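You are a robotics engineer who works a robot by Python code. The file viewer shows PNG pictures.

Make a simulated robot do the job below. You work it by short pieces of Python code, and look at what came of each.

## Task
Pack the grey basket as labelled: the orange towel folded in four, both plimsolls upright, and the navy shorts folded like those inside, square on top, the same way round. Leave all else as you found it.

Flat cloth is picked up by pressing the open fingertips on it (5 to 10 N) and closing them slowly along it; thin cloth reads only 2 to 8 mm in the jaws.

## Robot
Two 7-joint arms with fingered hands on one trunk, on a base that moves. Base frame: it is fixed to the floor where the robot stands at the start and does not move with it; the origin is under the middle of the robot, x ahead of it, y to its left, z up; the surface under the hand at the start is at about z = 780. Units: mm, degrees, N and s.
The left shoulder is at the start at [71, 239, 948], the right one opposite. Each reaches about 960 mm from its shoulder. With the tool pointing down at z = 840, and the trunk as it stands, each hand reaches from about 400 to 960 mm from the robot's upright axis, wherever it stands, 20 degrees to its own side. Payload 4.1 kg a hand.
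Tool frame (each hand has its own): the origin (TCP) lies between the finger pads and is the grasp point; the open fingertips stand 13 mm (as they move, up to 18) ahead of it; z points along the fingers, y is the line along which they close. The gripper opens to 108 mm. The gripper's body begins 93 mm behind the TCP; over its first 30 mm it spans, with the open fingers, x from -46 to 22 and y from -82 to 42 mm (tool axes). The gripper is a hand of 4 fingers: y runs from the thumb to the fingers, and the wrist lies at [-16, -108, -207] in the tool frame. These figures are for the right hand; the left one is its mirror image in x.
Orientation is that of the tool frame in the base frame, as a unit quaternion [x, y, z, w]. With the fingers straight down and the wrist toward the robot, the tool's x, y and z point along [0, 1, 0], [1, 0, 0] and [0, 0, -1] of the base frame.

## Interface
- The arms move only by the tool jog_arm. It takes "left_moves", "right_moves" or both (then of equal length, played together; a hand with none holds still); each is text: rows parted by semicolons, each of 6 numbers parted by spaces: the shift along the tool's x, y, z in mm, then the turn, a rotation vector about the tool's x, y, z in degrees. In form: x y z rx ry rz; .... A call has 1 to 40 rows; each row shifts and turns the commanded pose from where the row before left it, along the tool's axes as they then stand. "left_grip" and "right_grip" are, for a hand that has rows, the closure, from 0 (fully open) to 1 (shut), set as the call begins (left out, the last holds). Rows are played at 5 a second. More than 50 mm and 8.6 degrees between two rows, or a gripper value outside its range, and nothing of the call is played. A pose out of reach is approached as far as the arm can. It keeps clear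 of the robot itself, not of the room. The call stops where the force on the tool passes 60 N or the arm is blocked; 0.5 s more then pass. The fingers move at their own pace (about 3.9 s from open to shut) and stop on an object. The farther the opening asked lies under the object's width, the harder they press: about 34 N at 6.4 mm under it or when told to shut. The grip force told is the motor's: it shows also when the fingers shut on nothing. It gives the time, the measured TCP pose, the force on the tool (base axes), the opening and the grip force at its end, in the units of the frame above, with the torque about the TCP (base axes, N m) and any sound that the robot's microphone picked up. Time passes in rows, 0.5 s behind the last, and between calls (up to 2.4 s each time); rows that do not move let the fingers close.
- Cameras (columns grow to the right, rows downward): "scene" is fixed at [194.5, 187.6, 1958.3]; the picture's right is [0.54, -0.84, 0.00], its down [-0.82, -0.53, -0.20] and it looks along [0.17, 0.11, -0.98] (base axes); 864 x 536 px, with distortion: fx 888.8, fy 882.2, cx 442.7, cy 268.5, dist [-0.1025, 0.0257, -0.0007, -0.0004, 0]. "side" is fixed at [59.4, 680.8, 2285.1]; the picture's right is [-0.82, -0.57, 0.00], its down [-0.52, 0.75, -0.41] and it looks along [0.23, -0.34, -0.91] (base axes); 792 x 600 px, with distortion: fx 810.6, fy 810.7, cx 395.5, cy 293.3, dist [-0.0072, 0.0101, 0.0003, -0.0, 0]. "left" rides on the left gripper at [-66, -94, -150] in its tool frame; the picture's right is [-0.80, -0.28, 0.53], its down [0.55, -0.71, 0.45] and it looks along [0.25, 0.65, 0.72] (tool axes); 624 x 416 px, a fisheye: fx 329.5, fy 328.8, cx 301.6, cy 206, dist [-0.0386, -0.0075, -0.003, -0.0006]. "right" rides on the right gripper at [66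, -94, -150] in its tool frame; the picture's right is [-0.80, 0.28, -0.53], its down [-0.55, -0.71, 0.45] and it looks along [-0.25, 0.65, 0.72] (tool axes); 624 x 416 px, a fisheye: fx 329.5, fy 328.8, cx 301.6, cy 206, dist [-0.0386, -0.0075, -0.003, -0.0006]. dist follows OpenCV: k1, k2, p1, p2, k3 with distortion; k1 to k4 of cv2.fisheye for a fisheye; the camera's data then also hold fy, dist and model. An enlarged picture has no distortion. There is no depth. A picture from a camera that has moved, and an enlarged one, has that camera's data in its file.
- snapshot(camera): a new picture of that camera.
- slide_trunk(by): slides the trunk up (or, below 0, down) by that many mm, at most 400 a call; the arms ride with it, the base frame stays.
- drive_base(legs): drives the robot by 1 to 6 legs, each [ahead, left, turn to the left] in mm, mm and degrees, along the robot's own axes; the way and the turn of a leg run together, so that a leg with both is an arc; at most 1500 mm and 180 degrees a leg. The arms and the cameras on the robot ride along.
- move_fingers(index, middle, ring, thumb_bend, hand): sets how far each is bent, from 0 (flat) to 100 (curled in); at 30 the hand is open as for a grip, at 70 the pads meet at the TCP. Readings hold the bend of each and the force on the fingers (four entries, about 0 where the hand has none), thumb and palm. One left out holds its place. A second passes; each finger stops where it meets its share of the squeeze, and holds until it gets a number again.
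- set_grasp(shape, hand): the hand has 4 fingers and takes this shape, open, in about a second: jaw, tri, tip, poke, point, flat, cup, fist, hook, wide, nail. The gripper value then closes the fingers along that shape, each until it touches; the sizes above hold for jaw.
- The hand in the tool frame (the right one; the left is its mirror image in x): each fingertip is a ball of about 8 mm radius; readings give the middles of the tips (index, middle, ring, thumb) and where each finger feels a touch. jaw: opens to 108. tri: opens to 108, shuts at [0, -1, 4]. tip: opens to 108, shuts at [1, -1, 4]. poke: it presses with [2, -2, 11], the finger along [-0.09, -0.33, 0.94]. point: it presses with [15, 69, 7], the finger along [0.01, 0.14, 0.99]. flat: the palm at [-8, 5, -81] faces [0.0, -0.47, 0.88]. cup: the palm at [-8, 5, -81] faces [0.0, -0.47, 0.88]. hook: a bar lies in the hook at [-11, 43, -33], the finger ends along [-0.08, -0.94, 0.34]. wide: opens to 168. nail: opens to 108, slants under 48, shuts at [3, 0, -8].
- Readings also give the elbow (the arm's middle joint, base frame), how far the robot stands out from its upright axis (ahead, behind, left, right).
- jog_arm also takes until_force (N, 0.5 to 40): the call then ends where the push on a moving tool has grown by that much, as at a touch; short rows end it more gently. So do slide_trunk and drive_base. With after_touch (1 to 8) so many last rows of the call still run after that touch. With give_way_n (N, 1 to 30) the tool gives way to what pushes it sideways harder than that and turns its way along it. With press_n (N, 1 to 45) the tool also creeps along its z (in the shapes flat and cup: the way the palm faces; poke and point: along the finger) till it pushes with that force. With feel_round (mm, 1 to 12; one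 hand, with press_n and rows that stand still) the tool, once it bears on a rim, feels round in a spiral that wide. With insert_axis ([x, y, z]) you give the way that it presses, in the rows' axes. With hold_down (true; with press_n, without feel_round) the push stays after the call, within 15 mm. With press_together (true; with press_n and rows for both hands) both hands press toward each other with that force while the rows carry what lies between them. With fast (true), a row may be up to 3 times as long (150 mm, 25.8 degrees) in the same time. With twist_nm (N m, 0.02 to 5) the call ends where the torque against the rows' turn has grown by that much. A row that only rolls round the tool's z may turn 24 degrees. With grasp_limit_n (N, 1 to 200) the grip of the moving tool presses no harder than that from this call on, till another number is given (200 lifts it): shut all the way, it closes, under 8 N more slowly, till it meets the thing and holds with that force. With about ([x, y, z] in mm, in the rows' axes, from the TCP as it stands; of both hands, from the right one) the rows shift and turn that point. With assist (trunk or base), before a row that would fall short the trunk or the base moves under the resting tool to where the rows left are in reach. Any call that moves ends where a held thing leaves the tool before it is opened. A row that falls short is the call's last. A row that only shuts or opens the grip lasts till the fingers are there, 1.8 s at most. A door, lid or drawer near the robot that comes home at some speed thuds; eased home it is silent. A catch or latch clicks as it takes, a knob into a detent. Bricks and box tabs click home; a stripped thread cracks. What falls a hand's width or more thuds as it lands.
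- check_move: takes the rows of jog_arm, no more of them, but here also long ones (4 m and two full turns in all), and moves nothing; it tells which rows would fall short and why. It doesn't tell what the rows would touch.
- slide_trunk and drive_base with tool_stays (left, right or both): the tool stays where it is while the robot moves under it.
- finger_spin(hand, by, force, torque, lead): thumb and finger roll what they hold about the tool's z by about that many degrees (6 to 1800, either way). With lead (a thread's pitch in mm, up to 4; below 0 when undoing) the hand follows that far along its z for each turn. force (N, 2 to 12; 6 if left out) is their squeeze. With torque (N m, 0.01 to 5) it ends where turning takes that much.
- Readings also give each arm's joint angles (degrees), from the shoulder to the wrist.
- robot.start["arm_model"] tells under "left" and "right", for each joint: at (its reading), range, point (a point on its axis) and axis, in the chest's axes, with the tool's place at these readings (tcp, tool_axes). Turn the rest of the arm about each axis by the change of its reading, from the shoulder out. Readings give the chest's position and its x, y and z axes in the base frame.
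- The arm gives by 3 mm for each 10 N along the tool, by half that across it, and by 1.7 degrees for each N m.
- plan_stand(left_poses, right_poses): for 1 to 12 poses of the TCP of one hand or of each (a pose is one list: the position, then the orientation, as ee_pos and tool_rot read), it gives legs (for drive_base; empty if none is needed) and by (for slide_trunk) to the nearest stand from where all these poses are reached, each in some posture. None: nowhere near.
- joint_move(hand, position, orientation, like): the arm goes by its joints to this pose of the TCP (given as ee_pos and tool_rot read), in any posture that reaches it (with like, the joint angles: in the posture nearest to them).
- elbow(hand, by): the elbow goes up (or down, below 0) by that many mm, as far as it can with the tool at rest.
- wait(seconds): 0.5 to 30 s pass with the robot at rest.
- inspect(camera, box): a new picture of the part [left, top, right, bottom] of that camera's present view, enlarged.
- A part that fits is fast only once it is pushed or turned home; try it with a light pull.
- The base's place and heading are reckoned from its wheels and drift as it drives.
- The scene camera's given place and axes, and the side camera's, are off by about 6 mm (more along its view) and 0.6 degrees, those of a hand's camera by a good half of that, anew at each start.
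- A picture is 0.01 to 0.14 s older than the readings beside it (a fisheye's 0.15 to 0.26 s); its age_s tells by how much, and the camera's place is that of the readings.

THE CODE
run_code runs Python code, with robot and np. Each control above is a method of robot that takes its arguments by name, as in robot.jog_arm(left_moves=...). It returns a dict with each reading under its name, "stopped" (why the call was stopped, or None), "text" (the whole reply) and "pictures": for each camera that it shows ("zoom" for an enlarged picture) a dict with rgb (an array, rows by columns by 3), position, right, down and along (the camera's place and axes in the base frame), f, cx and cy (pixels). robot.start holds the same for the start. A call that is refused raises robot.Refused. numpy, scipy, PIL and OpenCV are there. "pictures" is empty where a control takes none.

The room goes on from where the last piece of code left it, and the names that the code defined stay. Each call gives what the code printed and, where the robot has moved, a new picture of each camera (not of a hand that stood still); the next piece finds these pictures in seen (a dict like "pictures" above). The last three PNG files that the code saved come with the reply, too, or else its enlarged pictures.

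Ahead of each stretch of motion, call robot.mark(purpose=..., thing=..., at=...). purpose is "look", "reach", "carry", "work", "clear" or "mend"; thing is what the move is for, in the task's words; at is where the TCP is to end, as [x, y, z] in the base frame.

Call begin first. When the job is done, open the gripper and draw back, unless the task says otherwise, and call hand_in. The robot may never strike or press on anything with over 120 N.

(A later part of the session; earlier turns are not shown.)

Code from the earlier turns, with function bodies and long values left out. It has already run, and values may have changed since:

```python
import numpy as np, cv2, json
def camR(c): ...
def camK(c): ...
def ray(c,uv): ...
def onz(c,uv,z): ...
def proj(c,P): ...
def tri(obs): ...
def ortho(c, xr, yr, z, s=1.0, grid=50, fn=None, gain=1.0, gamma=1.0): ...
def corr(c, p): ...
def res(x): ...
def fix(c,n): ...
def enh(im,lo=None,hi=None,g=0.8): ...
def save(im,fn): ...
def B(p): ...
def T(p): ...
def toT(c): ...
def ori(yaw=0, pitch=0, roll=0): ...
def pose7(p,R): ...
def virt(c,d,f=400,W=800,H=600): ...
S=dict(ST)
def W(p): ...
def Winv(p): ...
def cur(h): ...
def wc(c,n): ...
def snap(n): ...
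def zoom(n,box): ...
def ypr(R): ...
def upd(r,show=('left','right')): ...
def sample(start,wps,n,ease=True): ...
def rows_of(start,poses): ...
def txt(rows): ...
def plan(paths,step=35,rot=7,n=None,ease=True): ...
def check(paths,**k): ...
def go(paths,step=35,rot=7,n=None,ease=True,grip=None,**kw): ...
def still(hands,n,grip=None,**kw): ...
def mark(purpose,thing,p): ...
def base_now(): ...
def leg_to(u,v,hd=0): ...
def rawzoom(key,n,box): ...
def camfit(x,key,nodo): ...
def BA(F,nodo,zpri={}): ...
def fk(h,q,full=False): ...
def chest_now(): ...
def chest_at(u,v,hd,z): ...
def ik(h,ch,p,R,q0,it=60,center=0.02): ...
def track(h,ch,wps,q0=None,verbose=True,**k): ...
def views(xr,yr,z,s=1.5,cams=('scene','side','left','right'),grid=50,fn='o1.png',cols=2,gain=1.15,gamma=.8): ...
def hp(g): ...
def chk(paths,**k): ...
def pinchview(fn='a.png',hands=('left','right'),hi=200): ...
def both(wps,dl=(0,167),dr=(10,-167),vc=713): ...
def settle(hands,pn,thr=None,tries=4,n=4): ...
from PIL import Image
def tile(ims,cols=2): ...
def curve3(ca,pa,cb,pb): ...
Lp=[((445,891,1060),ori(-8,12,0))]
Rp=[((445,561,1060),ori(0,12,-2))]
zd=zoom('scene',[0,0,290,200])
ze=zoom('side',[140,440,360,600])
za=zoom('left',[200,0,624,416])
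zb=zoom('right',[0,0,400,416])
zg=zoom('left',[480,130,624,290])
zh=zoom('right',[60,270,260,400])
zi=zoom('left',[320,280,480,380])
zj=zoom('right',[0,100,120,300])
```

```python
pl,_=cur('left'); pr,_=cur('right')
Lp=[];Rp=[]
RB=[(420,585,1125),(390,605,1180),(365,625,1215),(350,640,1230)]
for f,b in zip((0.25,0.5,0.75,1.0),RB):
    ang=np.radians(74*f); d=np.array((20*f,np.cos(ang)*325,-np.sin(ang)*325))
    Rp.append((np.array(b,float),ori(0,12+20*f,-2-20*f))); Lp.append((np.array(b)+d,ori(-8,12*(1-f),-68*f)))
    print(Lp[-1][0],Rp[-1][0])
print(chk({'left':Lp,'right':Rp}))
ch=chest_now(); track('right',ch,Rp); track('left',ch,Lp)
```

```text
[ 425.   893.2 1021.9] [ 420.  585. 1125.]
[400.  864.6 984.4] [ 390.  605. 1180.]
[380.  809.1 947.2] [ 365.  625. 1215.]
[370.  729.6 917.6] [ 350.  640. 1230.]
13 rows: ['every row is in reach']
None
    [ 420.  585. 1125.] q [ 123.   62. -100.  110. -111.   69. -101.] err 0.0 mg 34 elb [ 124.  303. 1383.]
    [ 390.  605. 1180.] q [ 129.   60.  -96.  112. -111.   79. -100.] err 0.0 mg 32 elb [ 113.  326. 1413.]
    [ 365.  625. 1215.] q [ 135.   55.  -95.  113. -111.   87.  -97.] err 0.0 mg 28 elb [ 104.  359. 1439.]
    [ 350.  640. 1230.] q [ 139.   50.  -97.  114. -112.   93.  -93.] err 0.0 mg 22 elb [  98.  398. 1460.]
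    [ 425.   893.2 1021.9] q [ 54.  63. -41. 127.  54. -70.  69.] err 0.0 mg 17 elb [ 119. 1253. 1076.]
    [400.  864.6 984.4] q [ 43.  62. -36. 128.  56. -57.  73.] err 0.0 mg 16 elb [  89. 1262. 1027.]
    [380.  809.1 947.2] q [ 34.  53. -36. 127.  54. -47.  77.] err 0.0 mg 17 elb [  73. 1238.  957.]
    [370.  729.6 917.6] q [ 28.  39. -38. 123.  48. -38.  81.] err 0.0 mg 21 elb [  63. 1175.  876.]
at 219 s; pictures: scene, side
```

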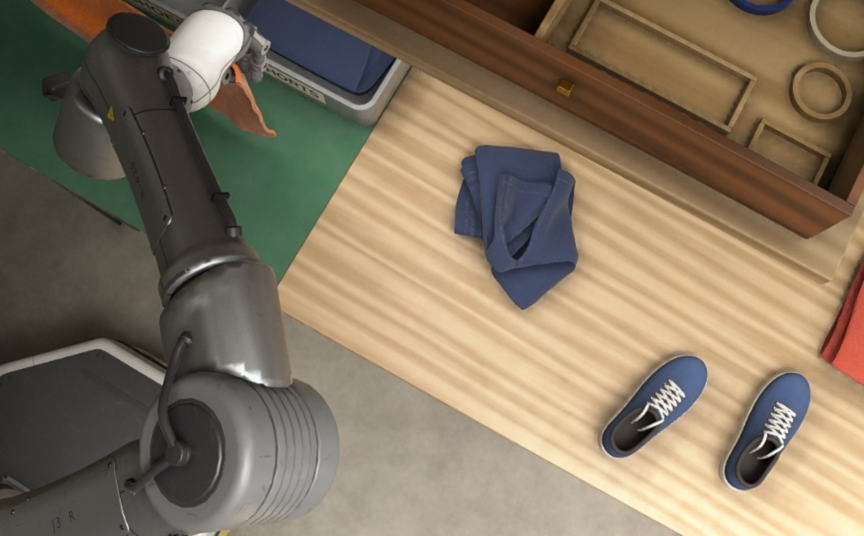

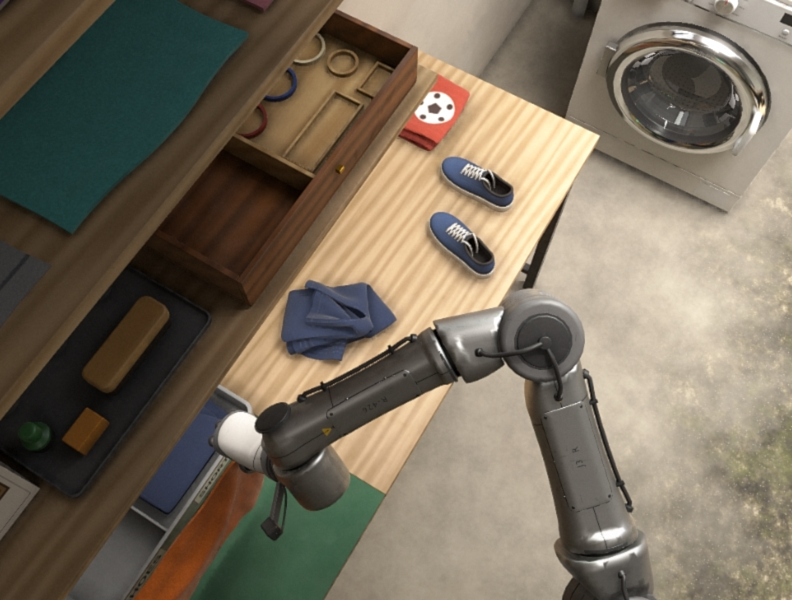

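```python
mark('mend','orange towel',Lp[-1][0])
r=go({'left':Lp,'right':Rp},step=25,rot=5)
pl,Rl=cur('left')
r=go({'left':[(pl-45*Rl[:,2],Rl)]},n=12,grip={'left':0.3}) if False else still(['left'],8,grip=0.3)
```

```text
t 224.2 stopped: None
  > left joints allow a turn about the tool's z of: [30.0, -120.0]
  > right joints allow a turn about the tool's z of: [290.0, -60.0]
  left [369.3 729.2 917.2] ypr [ -8.1  -0.1 -68.1] F [-0.5, 3.8, 2.2] open 0.0 gf 16.0 ff [0.1, 0.1, 0.1, 0.0, 0.1, 0.0] elb [  59. 1169.  868.]
  right [ 350.  641. 1229.] ypr [  0.1  32.2 -22.5] F [1.7, -2.2, 0.2] open 0.0 gf 16.0 ff [0.0, 0.1, 0.0, 0.0, 0.0, 0.0] elb [  79.  409. 1476.]
t 227.2 stopped: None
  > left joints allow a turn about the tool's z of: [30.0, -120.0]
  left [369.3 729.3 917.2] ypr [ -8.1  -0.1 -68.1] F [-0.5, 3.9, 2.0] open 74.2 gf 0.0 ff [0.0, 0.0, 0.0, 0.0, 0.1, 0.1] elb [  59. 1169.  868.]
at 227 s; pictures: scene, right, left, side
```

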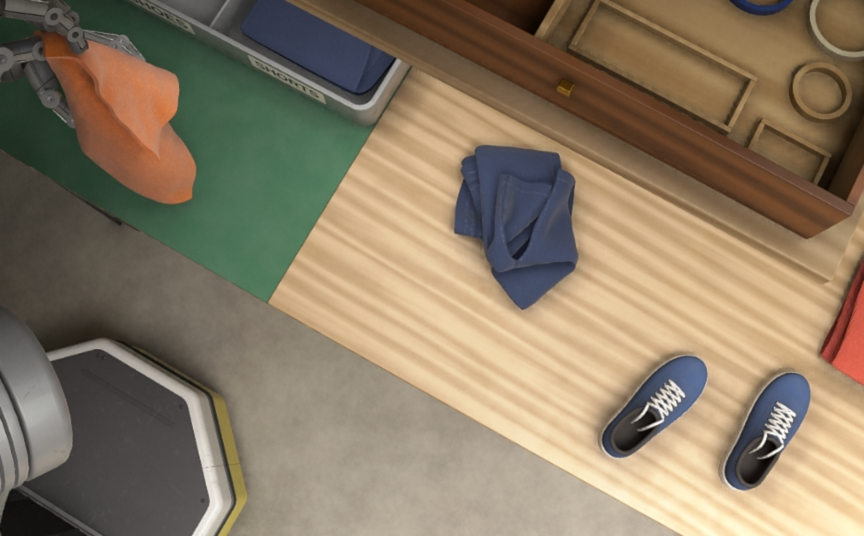

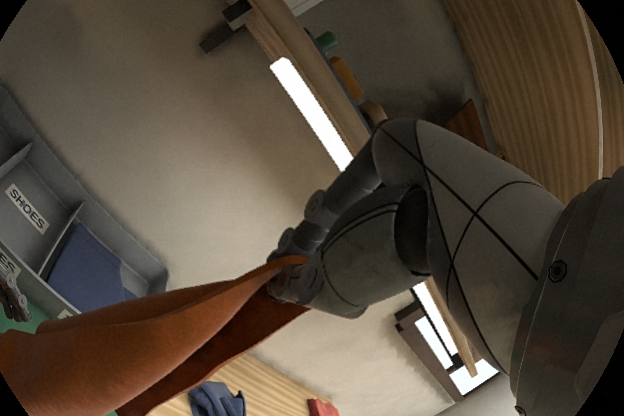

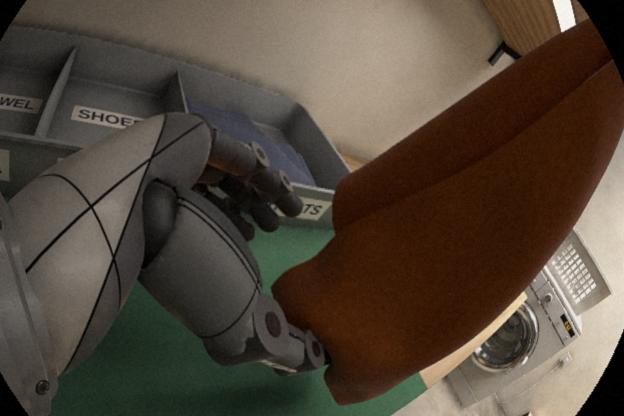

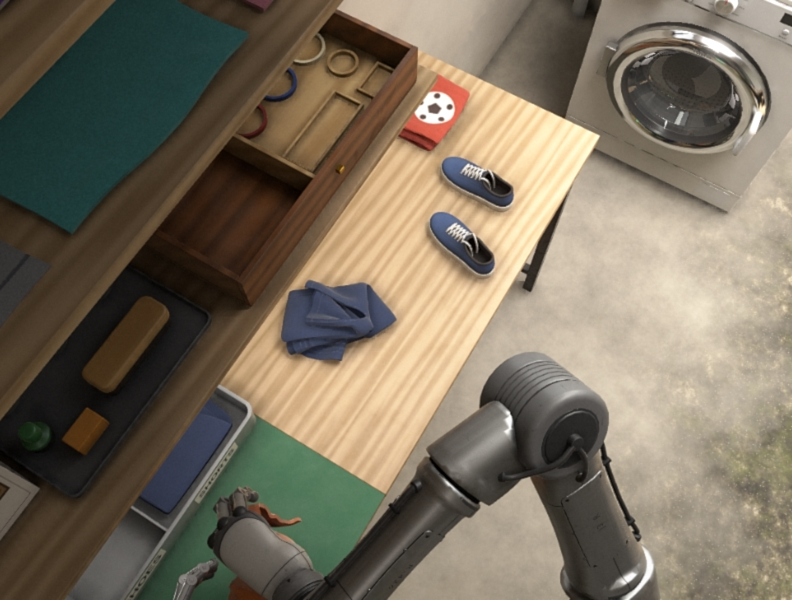

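```python
za=zoom('scene',[10,10,230,220]); zb=zoom('left',[240,100,520,416]); zc=zoom('right',[0,220,320,416]); zd=zoom('side',[160,470,330,600])
Image.fromarray(tile([enh(za['rgb']) if False else za['rgb'],np.clip(255*(zb['rgb']/255.)**0.55,0,255).astype(np.uint8),np.clip(255*(zc['rgb']/255.)**0.6,0,255).astype(np.uint8),zd['rgb']])).save('all2.png')
```

```text
at 230 s; pictures: all2.png
```

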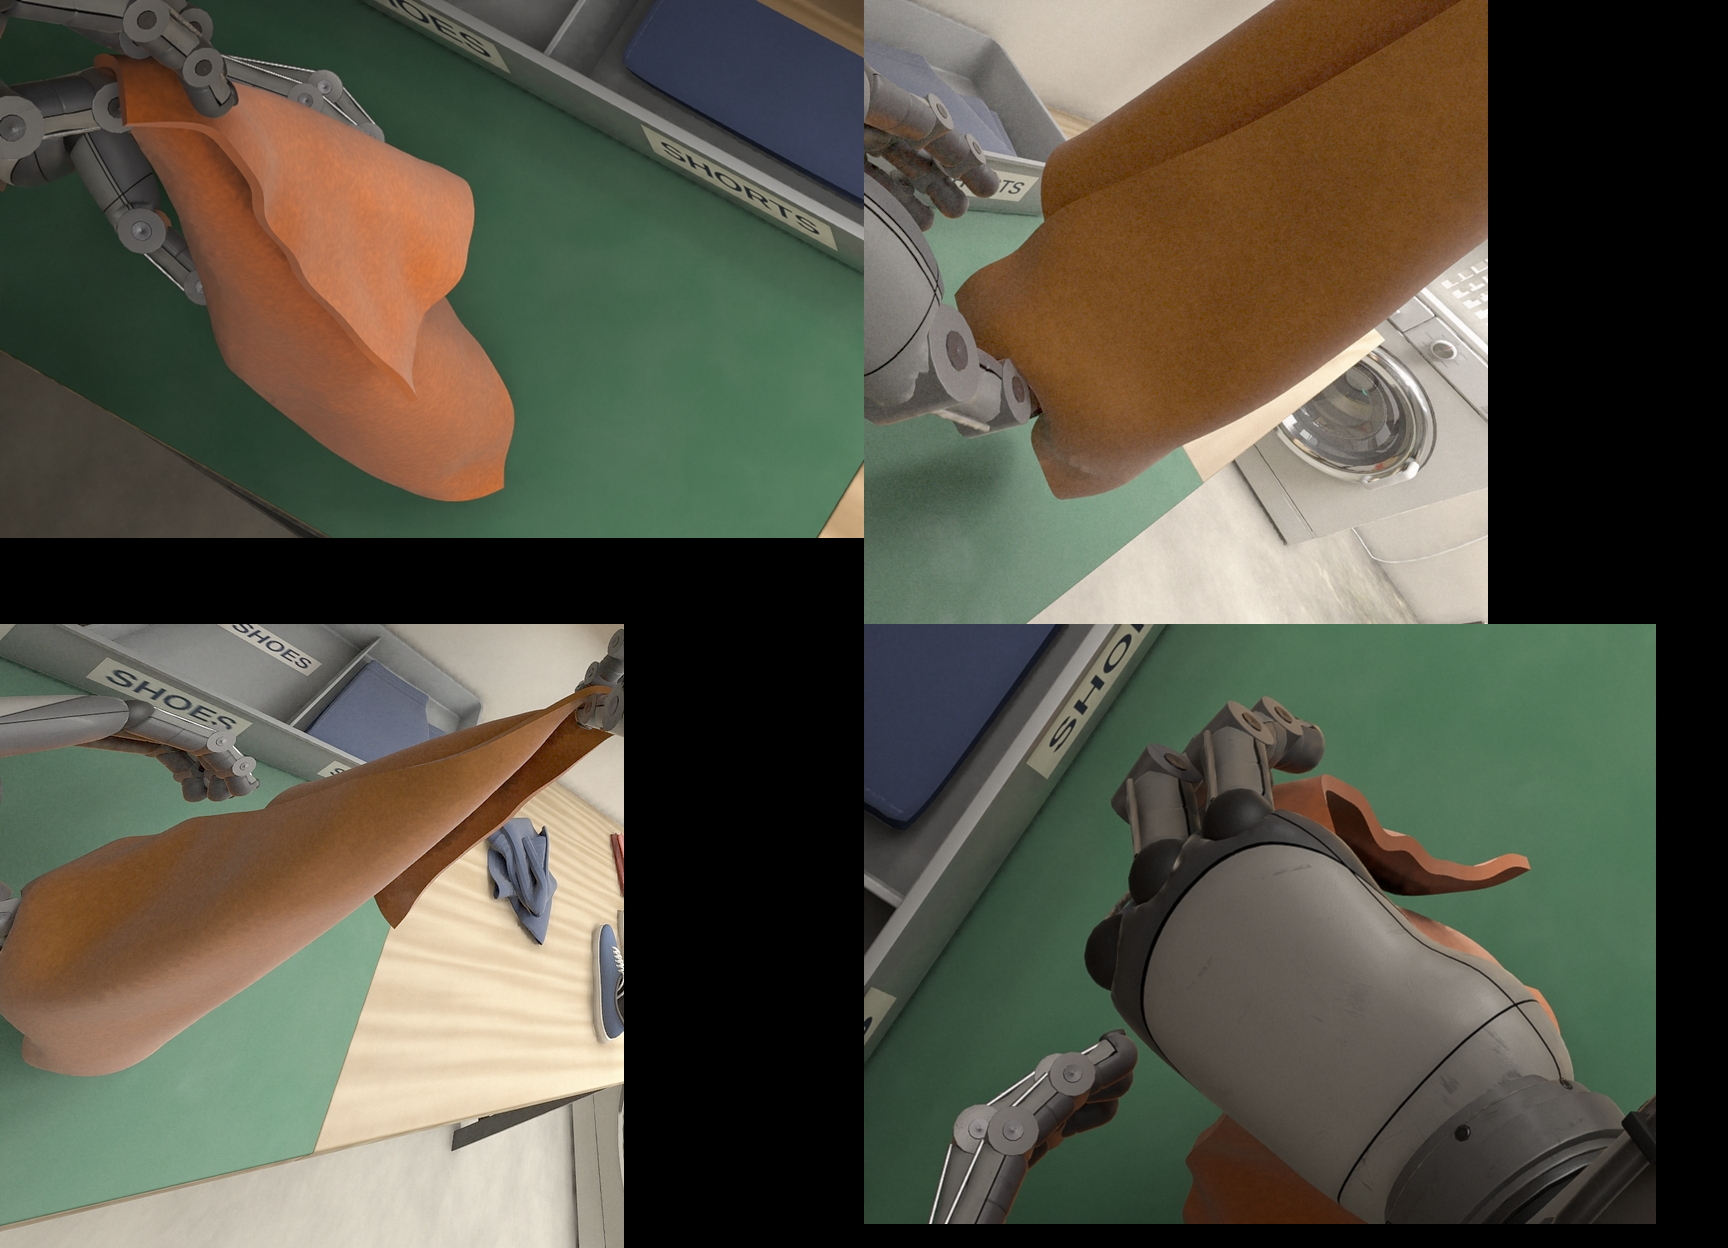

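```python
ze=zoom('left',[250,210,380,416]); zf=zoom('right',[0,280,110,416])
Image.fromarray(tile([np.clip(255*(ze['rgb']/255.)**0.55,0,255).astype(np.uint8),np.clip(255*(zf['rgb']/255.)**0.6,0,255).astype(np.uint8)])).save('all2.png')
print(tri([(zb,(92,297)),(zc,(25,265))]))
for z in (860,880,900,920): 
    p=onz(zb,(92,297),z); print(p,proj(zc,p),proj(zf,p),proj(za,p),proj(zd,p))
E1=curve3(zb,[(92,297),(110,275),(150,255),(180,222),(230,198),(300,160)],zc,[(10,290),(25,262),(60,240),(100,218),(140,212),(180,197),(260,184),(300,167),(400,140)])
```

```text
(array([342.9, 760.7, 923.4]), [9.9, 9.9])
[388.7 706.1 860. ] [[186.3 230.1]] [[219.2 160.6]] [[409.9 268.2]] [[357.3 459. ]]
[377.7 723.2 880. ] [[158.5 228. ]] [[186.6 158.1]] [[358.7 256.3]] [[344.3 513.9]]
[366.6 740.2 900. ] [[124.9 225.4]] [[147.  155.1]] [[305.7 244. ]] [[330.8 571. ]]
[355.6 757.2 920. ] [[ 83.3 222.2]] [[ 98.1 151.3]] [[250.8 231.3]] [[316.7 630.4]]
(92, 297) (array([357.8, 754.1, 916.4]), [0.2, 0.2])
(110, 275) (array([364.2, 745.1, 919.9]), [0.0, 0.0])
(150, 255) (array([360.5, 740.5, 938.1]), [0.1, 0.1])
(180, 222) (array([366. , 732.1, 950.8]), [0.1, 0.1])
(230, 198) (array([361. , 727.3, 970.4]), [0.1, 0.1])
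(300, 160) (array([360. , 713.9, 993.1]), [0.1, 0.1])
at 230 s; pictures: all2.png
```

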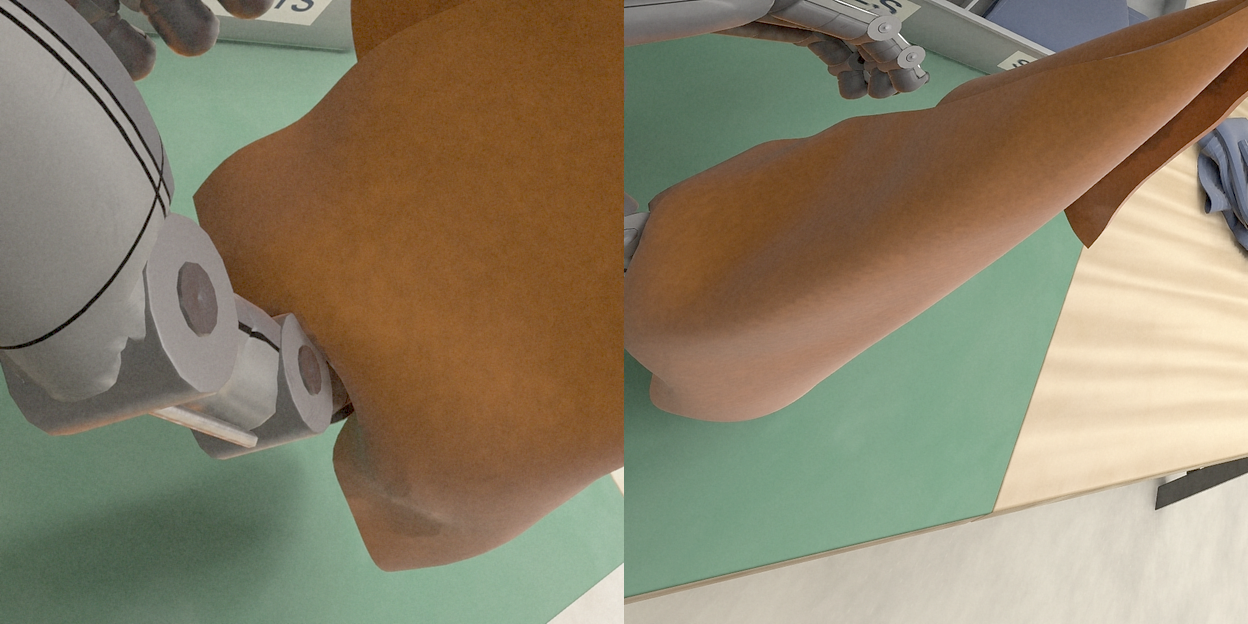

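```python
def hull(h,p,R,op=0):
    s=1 if h=='right' else -1
    P=[((9*s,8+op/2,4),9),((-28*s,8+op/2,0),9),((0,-9-op/2,3),10),((15*s,38+op*.25,-45),12),((-40*s,38+op*.25,-45),12),((12*s,30,-85),15),((-38*s,30,-85),15),
       ((-5*s,-42-op*.2,-45),16),((-12*s,-35,-100),36),((-16*s,-75,-165),52),((-16*s,-108,-207),62),((66*s,-94,-150),25)]
    return [(np.array(p)+R@np.array(c),r) for c,r in P]
def shelfgap(h,p,R):
    g=[]
    for c,r in hull(h,p,R):
        du=448-c[0]; dz=1303-c[2]
        d=np.hypot(max(du,0),max(dz,0)) if (du>0 or dz>0) else max(du,dz)
        g.append(d-r)
    return round(min(g)),int(np.argmin(g))
Lp=[((377,784,939),ori(-15,0,-68)),((352,792,950),ori(-40,0,-68))]
Rp=[((358,641,1230),ori(18,32,-22)),((372,641,1230),ori(58,32,-15))]
for p,R in Rp: print(shelfgap('right',p,R))
print(shelfgap('right',*cur('right')))
print(chk({'left':Lp,'right':Rp}))
ch=chest_now(); track('right',ch,Rp); track('left',ch,Lp+[((290,712,925),ori(-40,0,-70))])
```

```text
(70, 4)
(40, 4)
(76, 3)
12 rows: ['every row is in reach']
None
    [ 358  641 1230] q [ 137.   60.  -96.  121. -118.   75. -103.] err 0.0 mg 23 elb [  80.  331. 1442.]
    [ 372  641 1230] q [ 107.   79.  -80.  111.  -82.   28. -172.] err 2.9 mg 0 elb [  73.  203. 1314.]
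    [377 784 939] q [ 34.  52. -37. 120.  79. -33.  62.] err 0.0 mg 24 elb [  73. 1232.  947.]
    [352 792 950] q [ 41.  47. -29. 104. 117. -59.  25.] err 0.0 mg 40 elb [ 115. 1202.  957.]
    [290 712 925] q [ 37.  43. -37. 116. 104. -47.  36.] err 0.0 mg 28 elb [ 106. 1184.  924.]
at 230 s; pictures: scene, side
```

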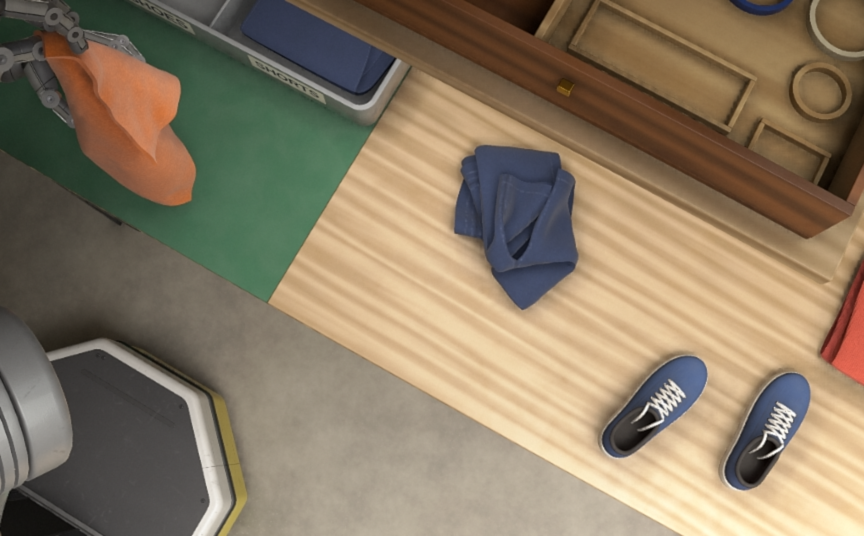

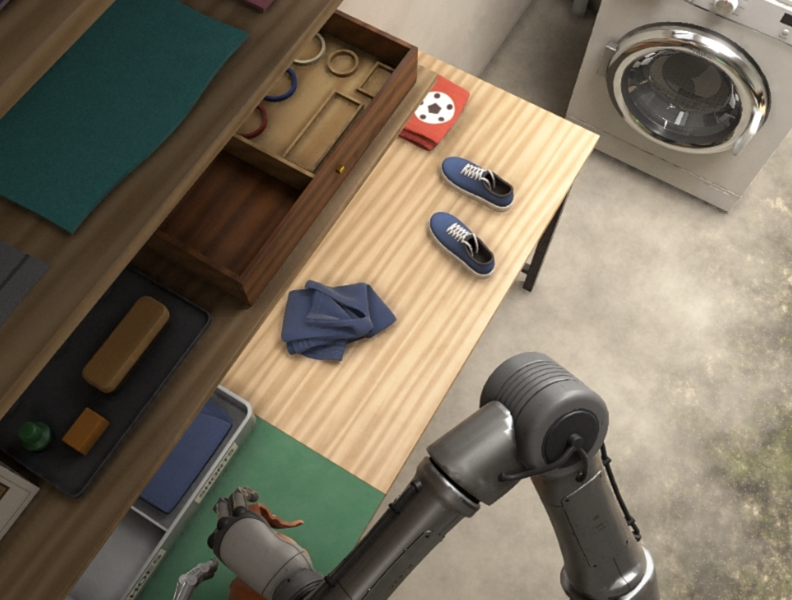

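```python
Rp=[((358,641,1230),ori(15,31,-22)),((370,641,1230),ori(50,28,-20))]
print(shelfgap('right',*Rp[1]))
mark('mend','orange towel',Lp[-1][0])
r=go({'left':Lp,'right':Rp},step=20,rot=4.5)
print(S['right_joint angles'])
```

```text
(45, 4)
t 233.4 stopped: None
  > left joints allow a turn about the tool's z of: [100.0, -160.0]
  > right joints allow a turn about the tool's z of: [340.0, 0.0]
  left [352.  791.9 950. ] ypr [-39.7  -0.4 -67.8] F [-0.9, 4.3, -0.9] open 74.5 gf 0.0 ff [0.1, 0.0, 0.1, 0.0, 0.0, 0.1] elb [ 115. 1208.  962.]
  right [ 369.8  640.8 1230. ] ypr [ 49.9  28.4 -20.1] F [0.5, -1.2, -0.8] open 0.0 gf 16.1 ff [0.0, 0.1, 0.0, 0.1, 0.0, 0.0] elb [  44.  240. 1391.]
[131.2, 76.6, -100.5, 115.4, -99.9, 32.8, -145.0]
at 234 s; pictures: scene, right, left, side
```

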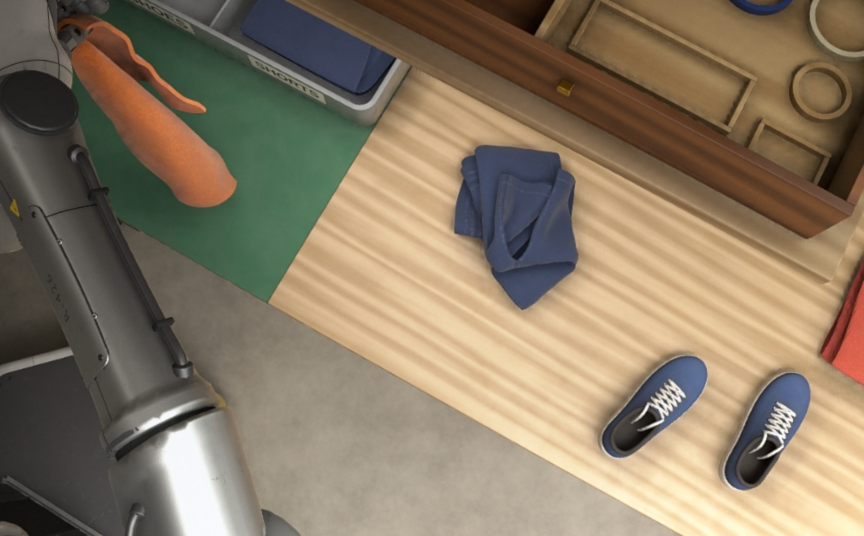

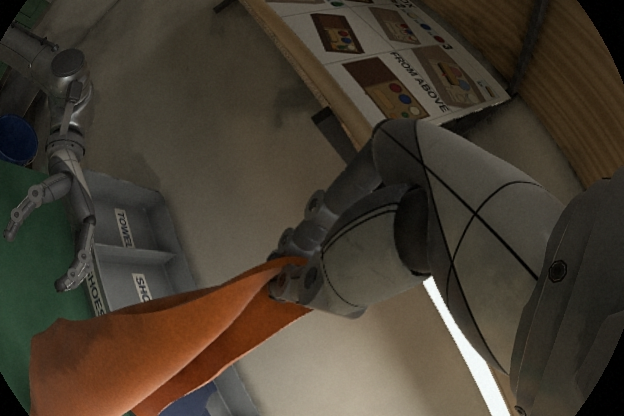

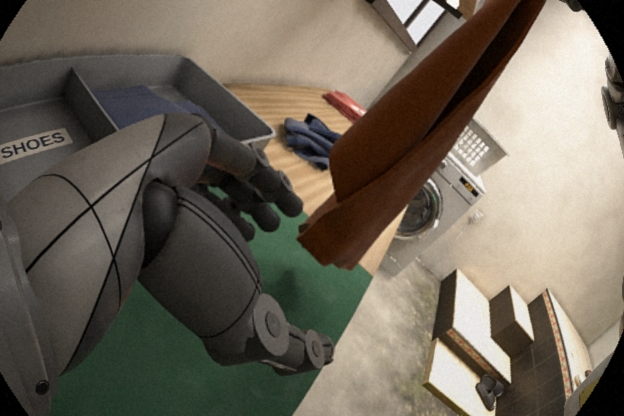

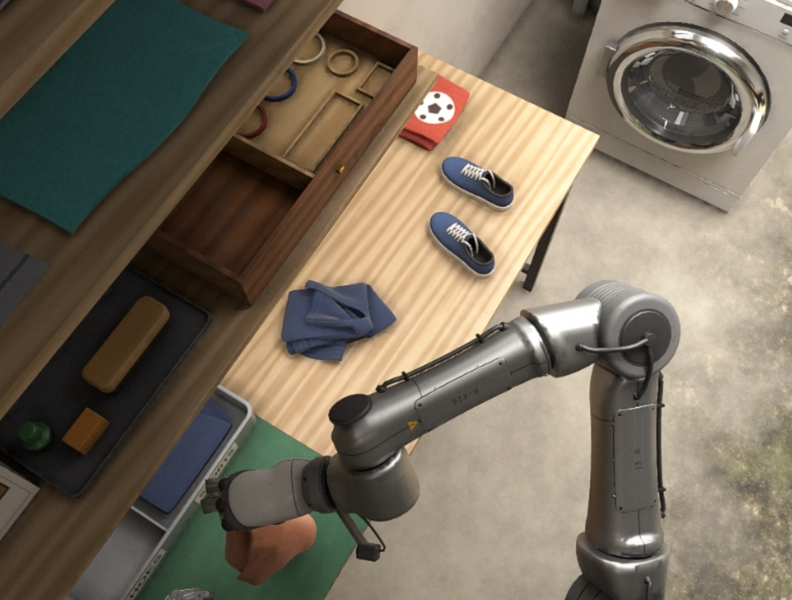

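```python
gm=lambda z,g=0.55: np.clip(255*(z['rgb']/255.)**g,0,255).astype(np.uint8)
za=zoom('side',[210,500,330,600]); zb=zoom('left',[280,130,420,290]); zc=zoom('right',[10,280,150,416]); zd=zoom('scene',[60,20,260,220])
Image.fromarray(tile([gm(za,.8),gm(zb),gm(zc,.7),zd['rgb']])).save('all2.png')
```

```text
at 237 s; pictures: all2.png
```

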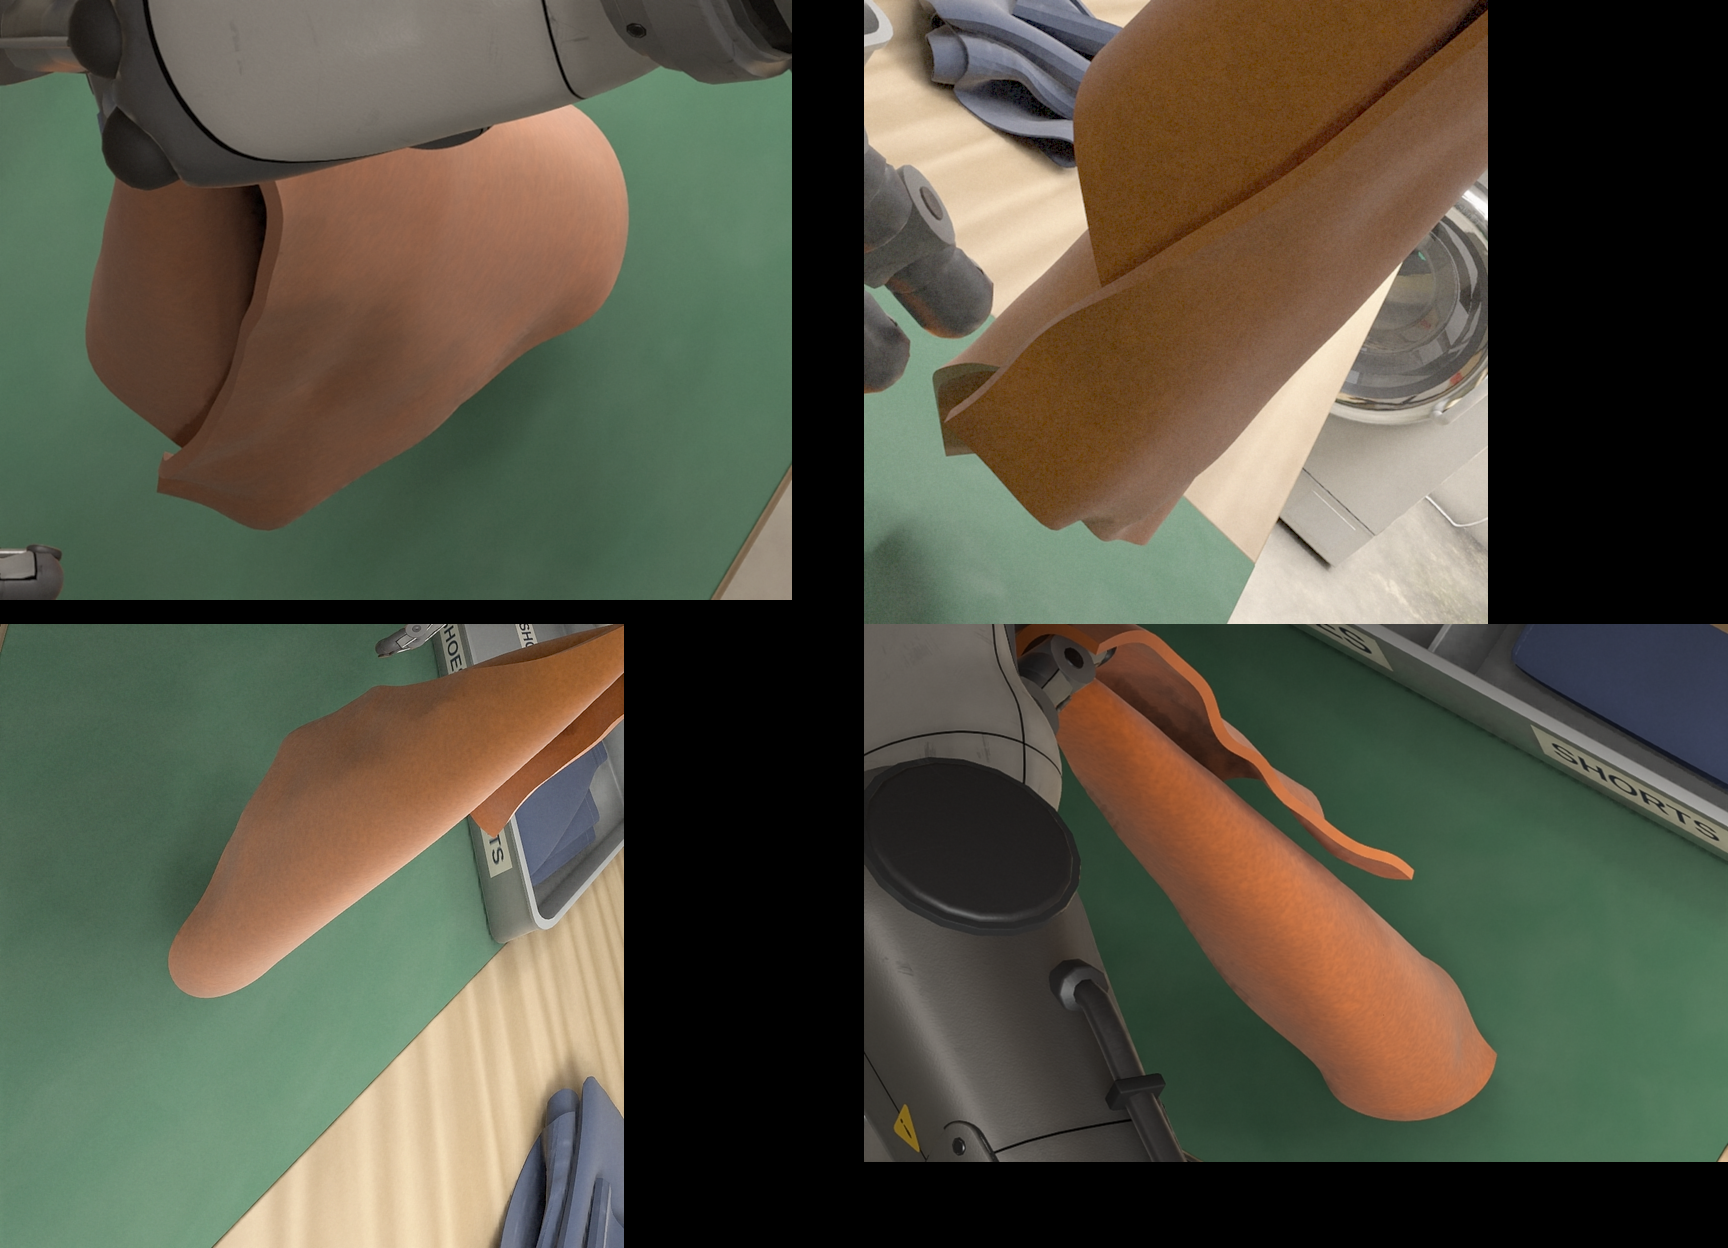

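```python
print(tri([(za,(158,491)),(zb,(83,421)),(zc,(375,63))]))
E1=curve3(zb,[(83,421),(115,395),(160,350),(200,315),(245,288),(340,228)],za,[(158,491),(166,458),(185,450),(215,410),(240,350),(265,280),(275,200)])
E2=curve3(zb,[(83,421),(110,452),(150,495),(190,528)],za,[(158,491),(210,505),(265,529),(330,495),(420,438)])
E2=curve3(zb,[(83,421),(110,452),(150,495),(190,528)],zc,[(375,63),(335,88),(295,108),(275,135),(245,190)])
for z in (880,900,920,940,960): print(onz(za,(86,330),z), proj(zb,onz(za,(86,330),z)))
```

```text
(array([375.8, 730.7, 918.6]), [5.5, 5.0, 6.9])
(83, 421) (array([374.5, 725.7, 910.6]), [1.4, 1.4])
(115, 395) (array([372.6, 725.3, 921.1]), [1.1, 1.1])
(160, 350) (array([370.6, 724.7, 936.5]), [0.0, 0.0])
(200, 315) (array([369.3, 722. , 947.6]), [0.0, 0.0])
(245, 288) (array([366. , 723.4, 959.9]), [0.0, 0.0])
(340, 228) (array([360.6, 723.1, 982.6]), [0.6, 0.6])
(83, 421) (array([373.2, 724.8, 909.6]), [0.0, 0.0])
(110, 452) (array([364.4, 722. , 906.5]), [0.0, 0.0])
(150, 495) (array([351.5, 719.6, 903.9]), [0.0, 0.0])
(190, 528) (array([339. , 702.6, 892.3]), [0.0, 0.0])
(83, 421) (array([372.6, 730.1, 913.5]), [0.1, 0.1])
(110, 452) (array([364.1, 725.7, 909.2]), [0.1, 0.1])
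(150, 495) (array([351.4, 720.8, 904.7]), [0.1, 0.1])
(190, 528) (array([339.9, 716.6, 902.8]), [0.1, 0.1])
[423.9 702.9 880. ] [[-82.1 320.6]]
[419.3 702.6 900. ] [[-30.8 279.4]]
[414.6 702.2 920. ] [[ 24.3 235.1]]
[409.9 701.8 940. ] [[ 83.7 187.4]]
[405.2 701.4 960. ] [[147.9 135.9]]
at 237 s; pictures: none, as the robot has not moved
```

```python
za2=zoom('side',[210,500,330,600]); zb2=zoom('left',[280,130,420,290]); zc2=zoom('right',[10,280,150,416])
Image.fromarray(tile([gm(za2,.8),gm(zb2),gm(zc2,.7)])).save('all2.png')
E3=curve3(zb,[(222,70),(212,110),(213,150),(225,220),(237,283)],za,[(110,200),(95,270),(86,330),(100,380),(150,420),(185,447),(230,480)])
```

```text
(222, 70) (array([401.6, 698.5, 981.4]), [0.0, 0.0])
(212, 110) (array([396.7, 704.9, 975.8]), [0.1, 0.1])
(213, 150) (array([390.8, 709.4, 971.2]), [0.1, 0.1])
(225, 220) (array([379.5, 710.6, 961.9]), [0.2, 0.2])
(237, 283) (array([368.7, 711.6, 953.6]), [0.1, 0.1])
at 239 s; pictures: all2.png
```

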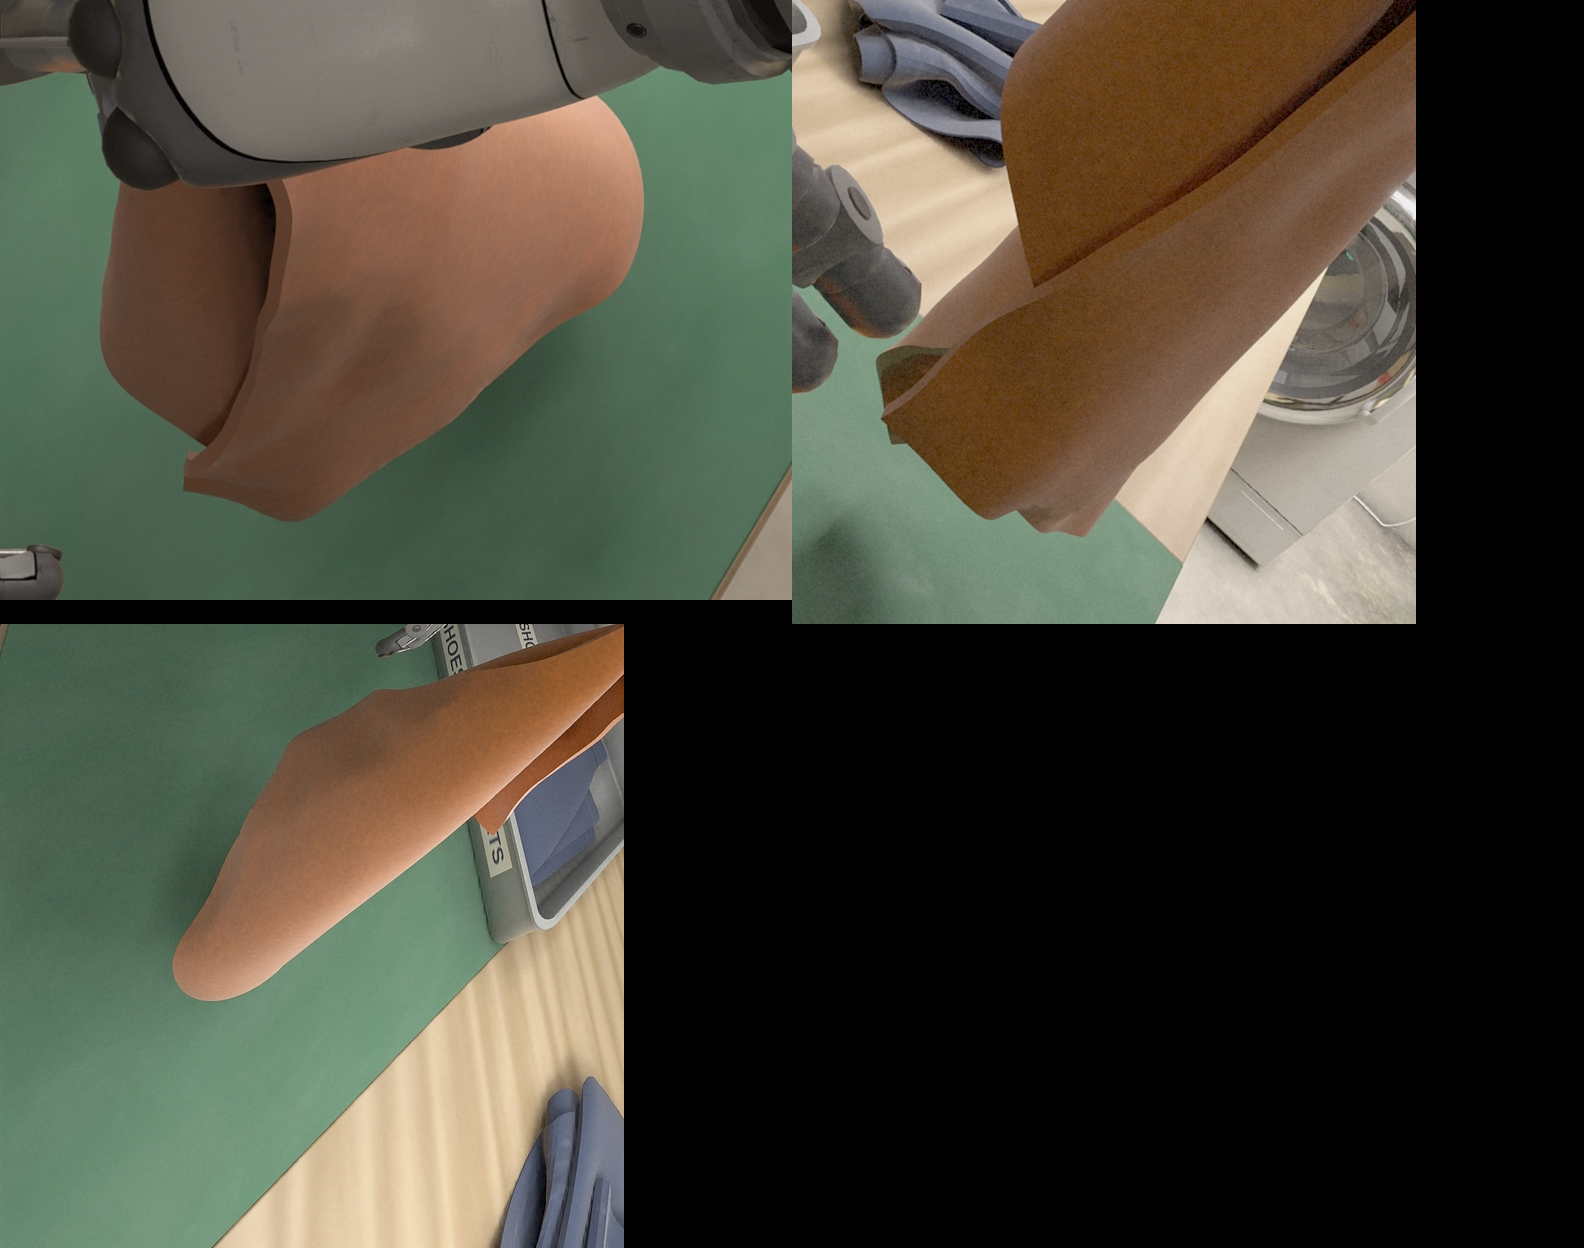

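```python
Rg=ori(-55,0,-84)
G=np.array((349.5,718.5,925))-8*Rg[:,1]
Lp=[(G-62*Rg[:,2],Rg),(G-30*Rg[:,2],Rg),(G,Rg)]
print(G,chk({'left':Lp}), [np.round(c) for c,r in hull('left',*Lp[0])][-2])
mark('reach','orange towel',G)
r=go({'left':Lp},step=16,rot=5,grip={'left':0.53})
za=zoom('side',[190,500,330,600]); zb=zoom('left',[230,150,420,350]); zc=zoom('right',[0,250,150,416])
Image.fromarray(tile([gm(za,.8),gm(zb),gm(zc,.7)])).save('all2.png')
```

```text
7 rows: ['every row is in reach']
[344.9 725.1 925. ] None [503. 968. 937.]
t 243.1 stopped: None
  > left joints allow a turn about the tool's z of: [70.0, -130.0]
  left [345.2 724.4 924.9] ypr [-55.    0.1 -83.9] F [1.2, 5.6, -1.0] open 50.7 gf 0.1 ff [0.0, 0.0, 0.0, 0.0, 0.1, 0.1] elb [ 157. 1111.  922.]
at 244 s; pictures: scene, left, side, all2.png
```

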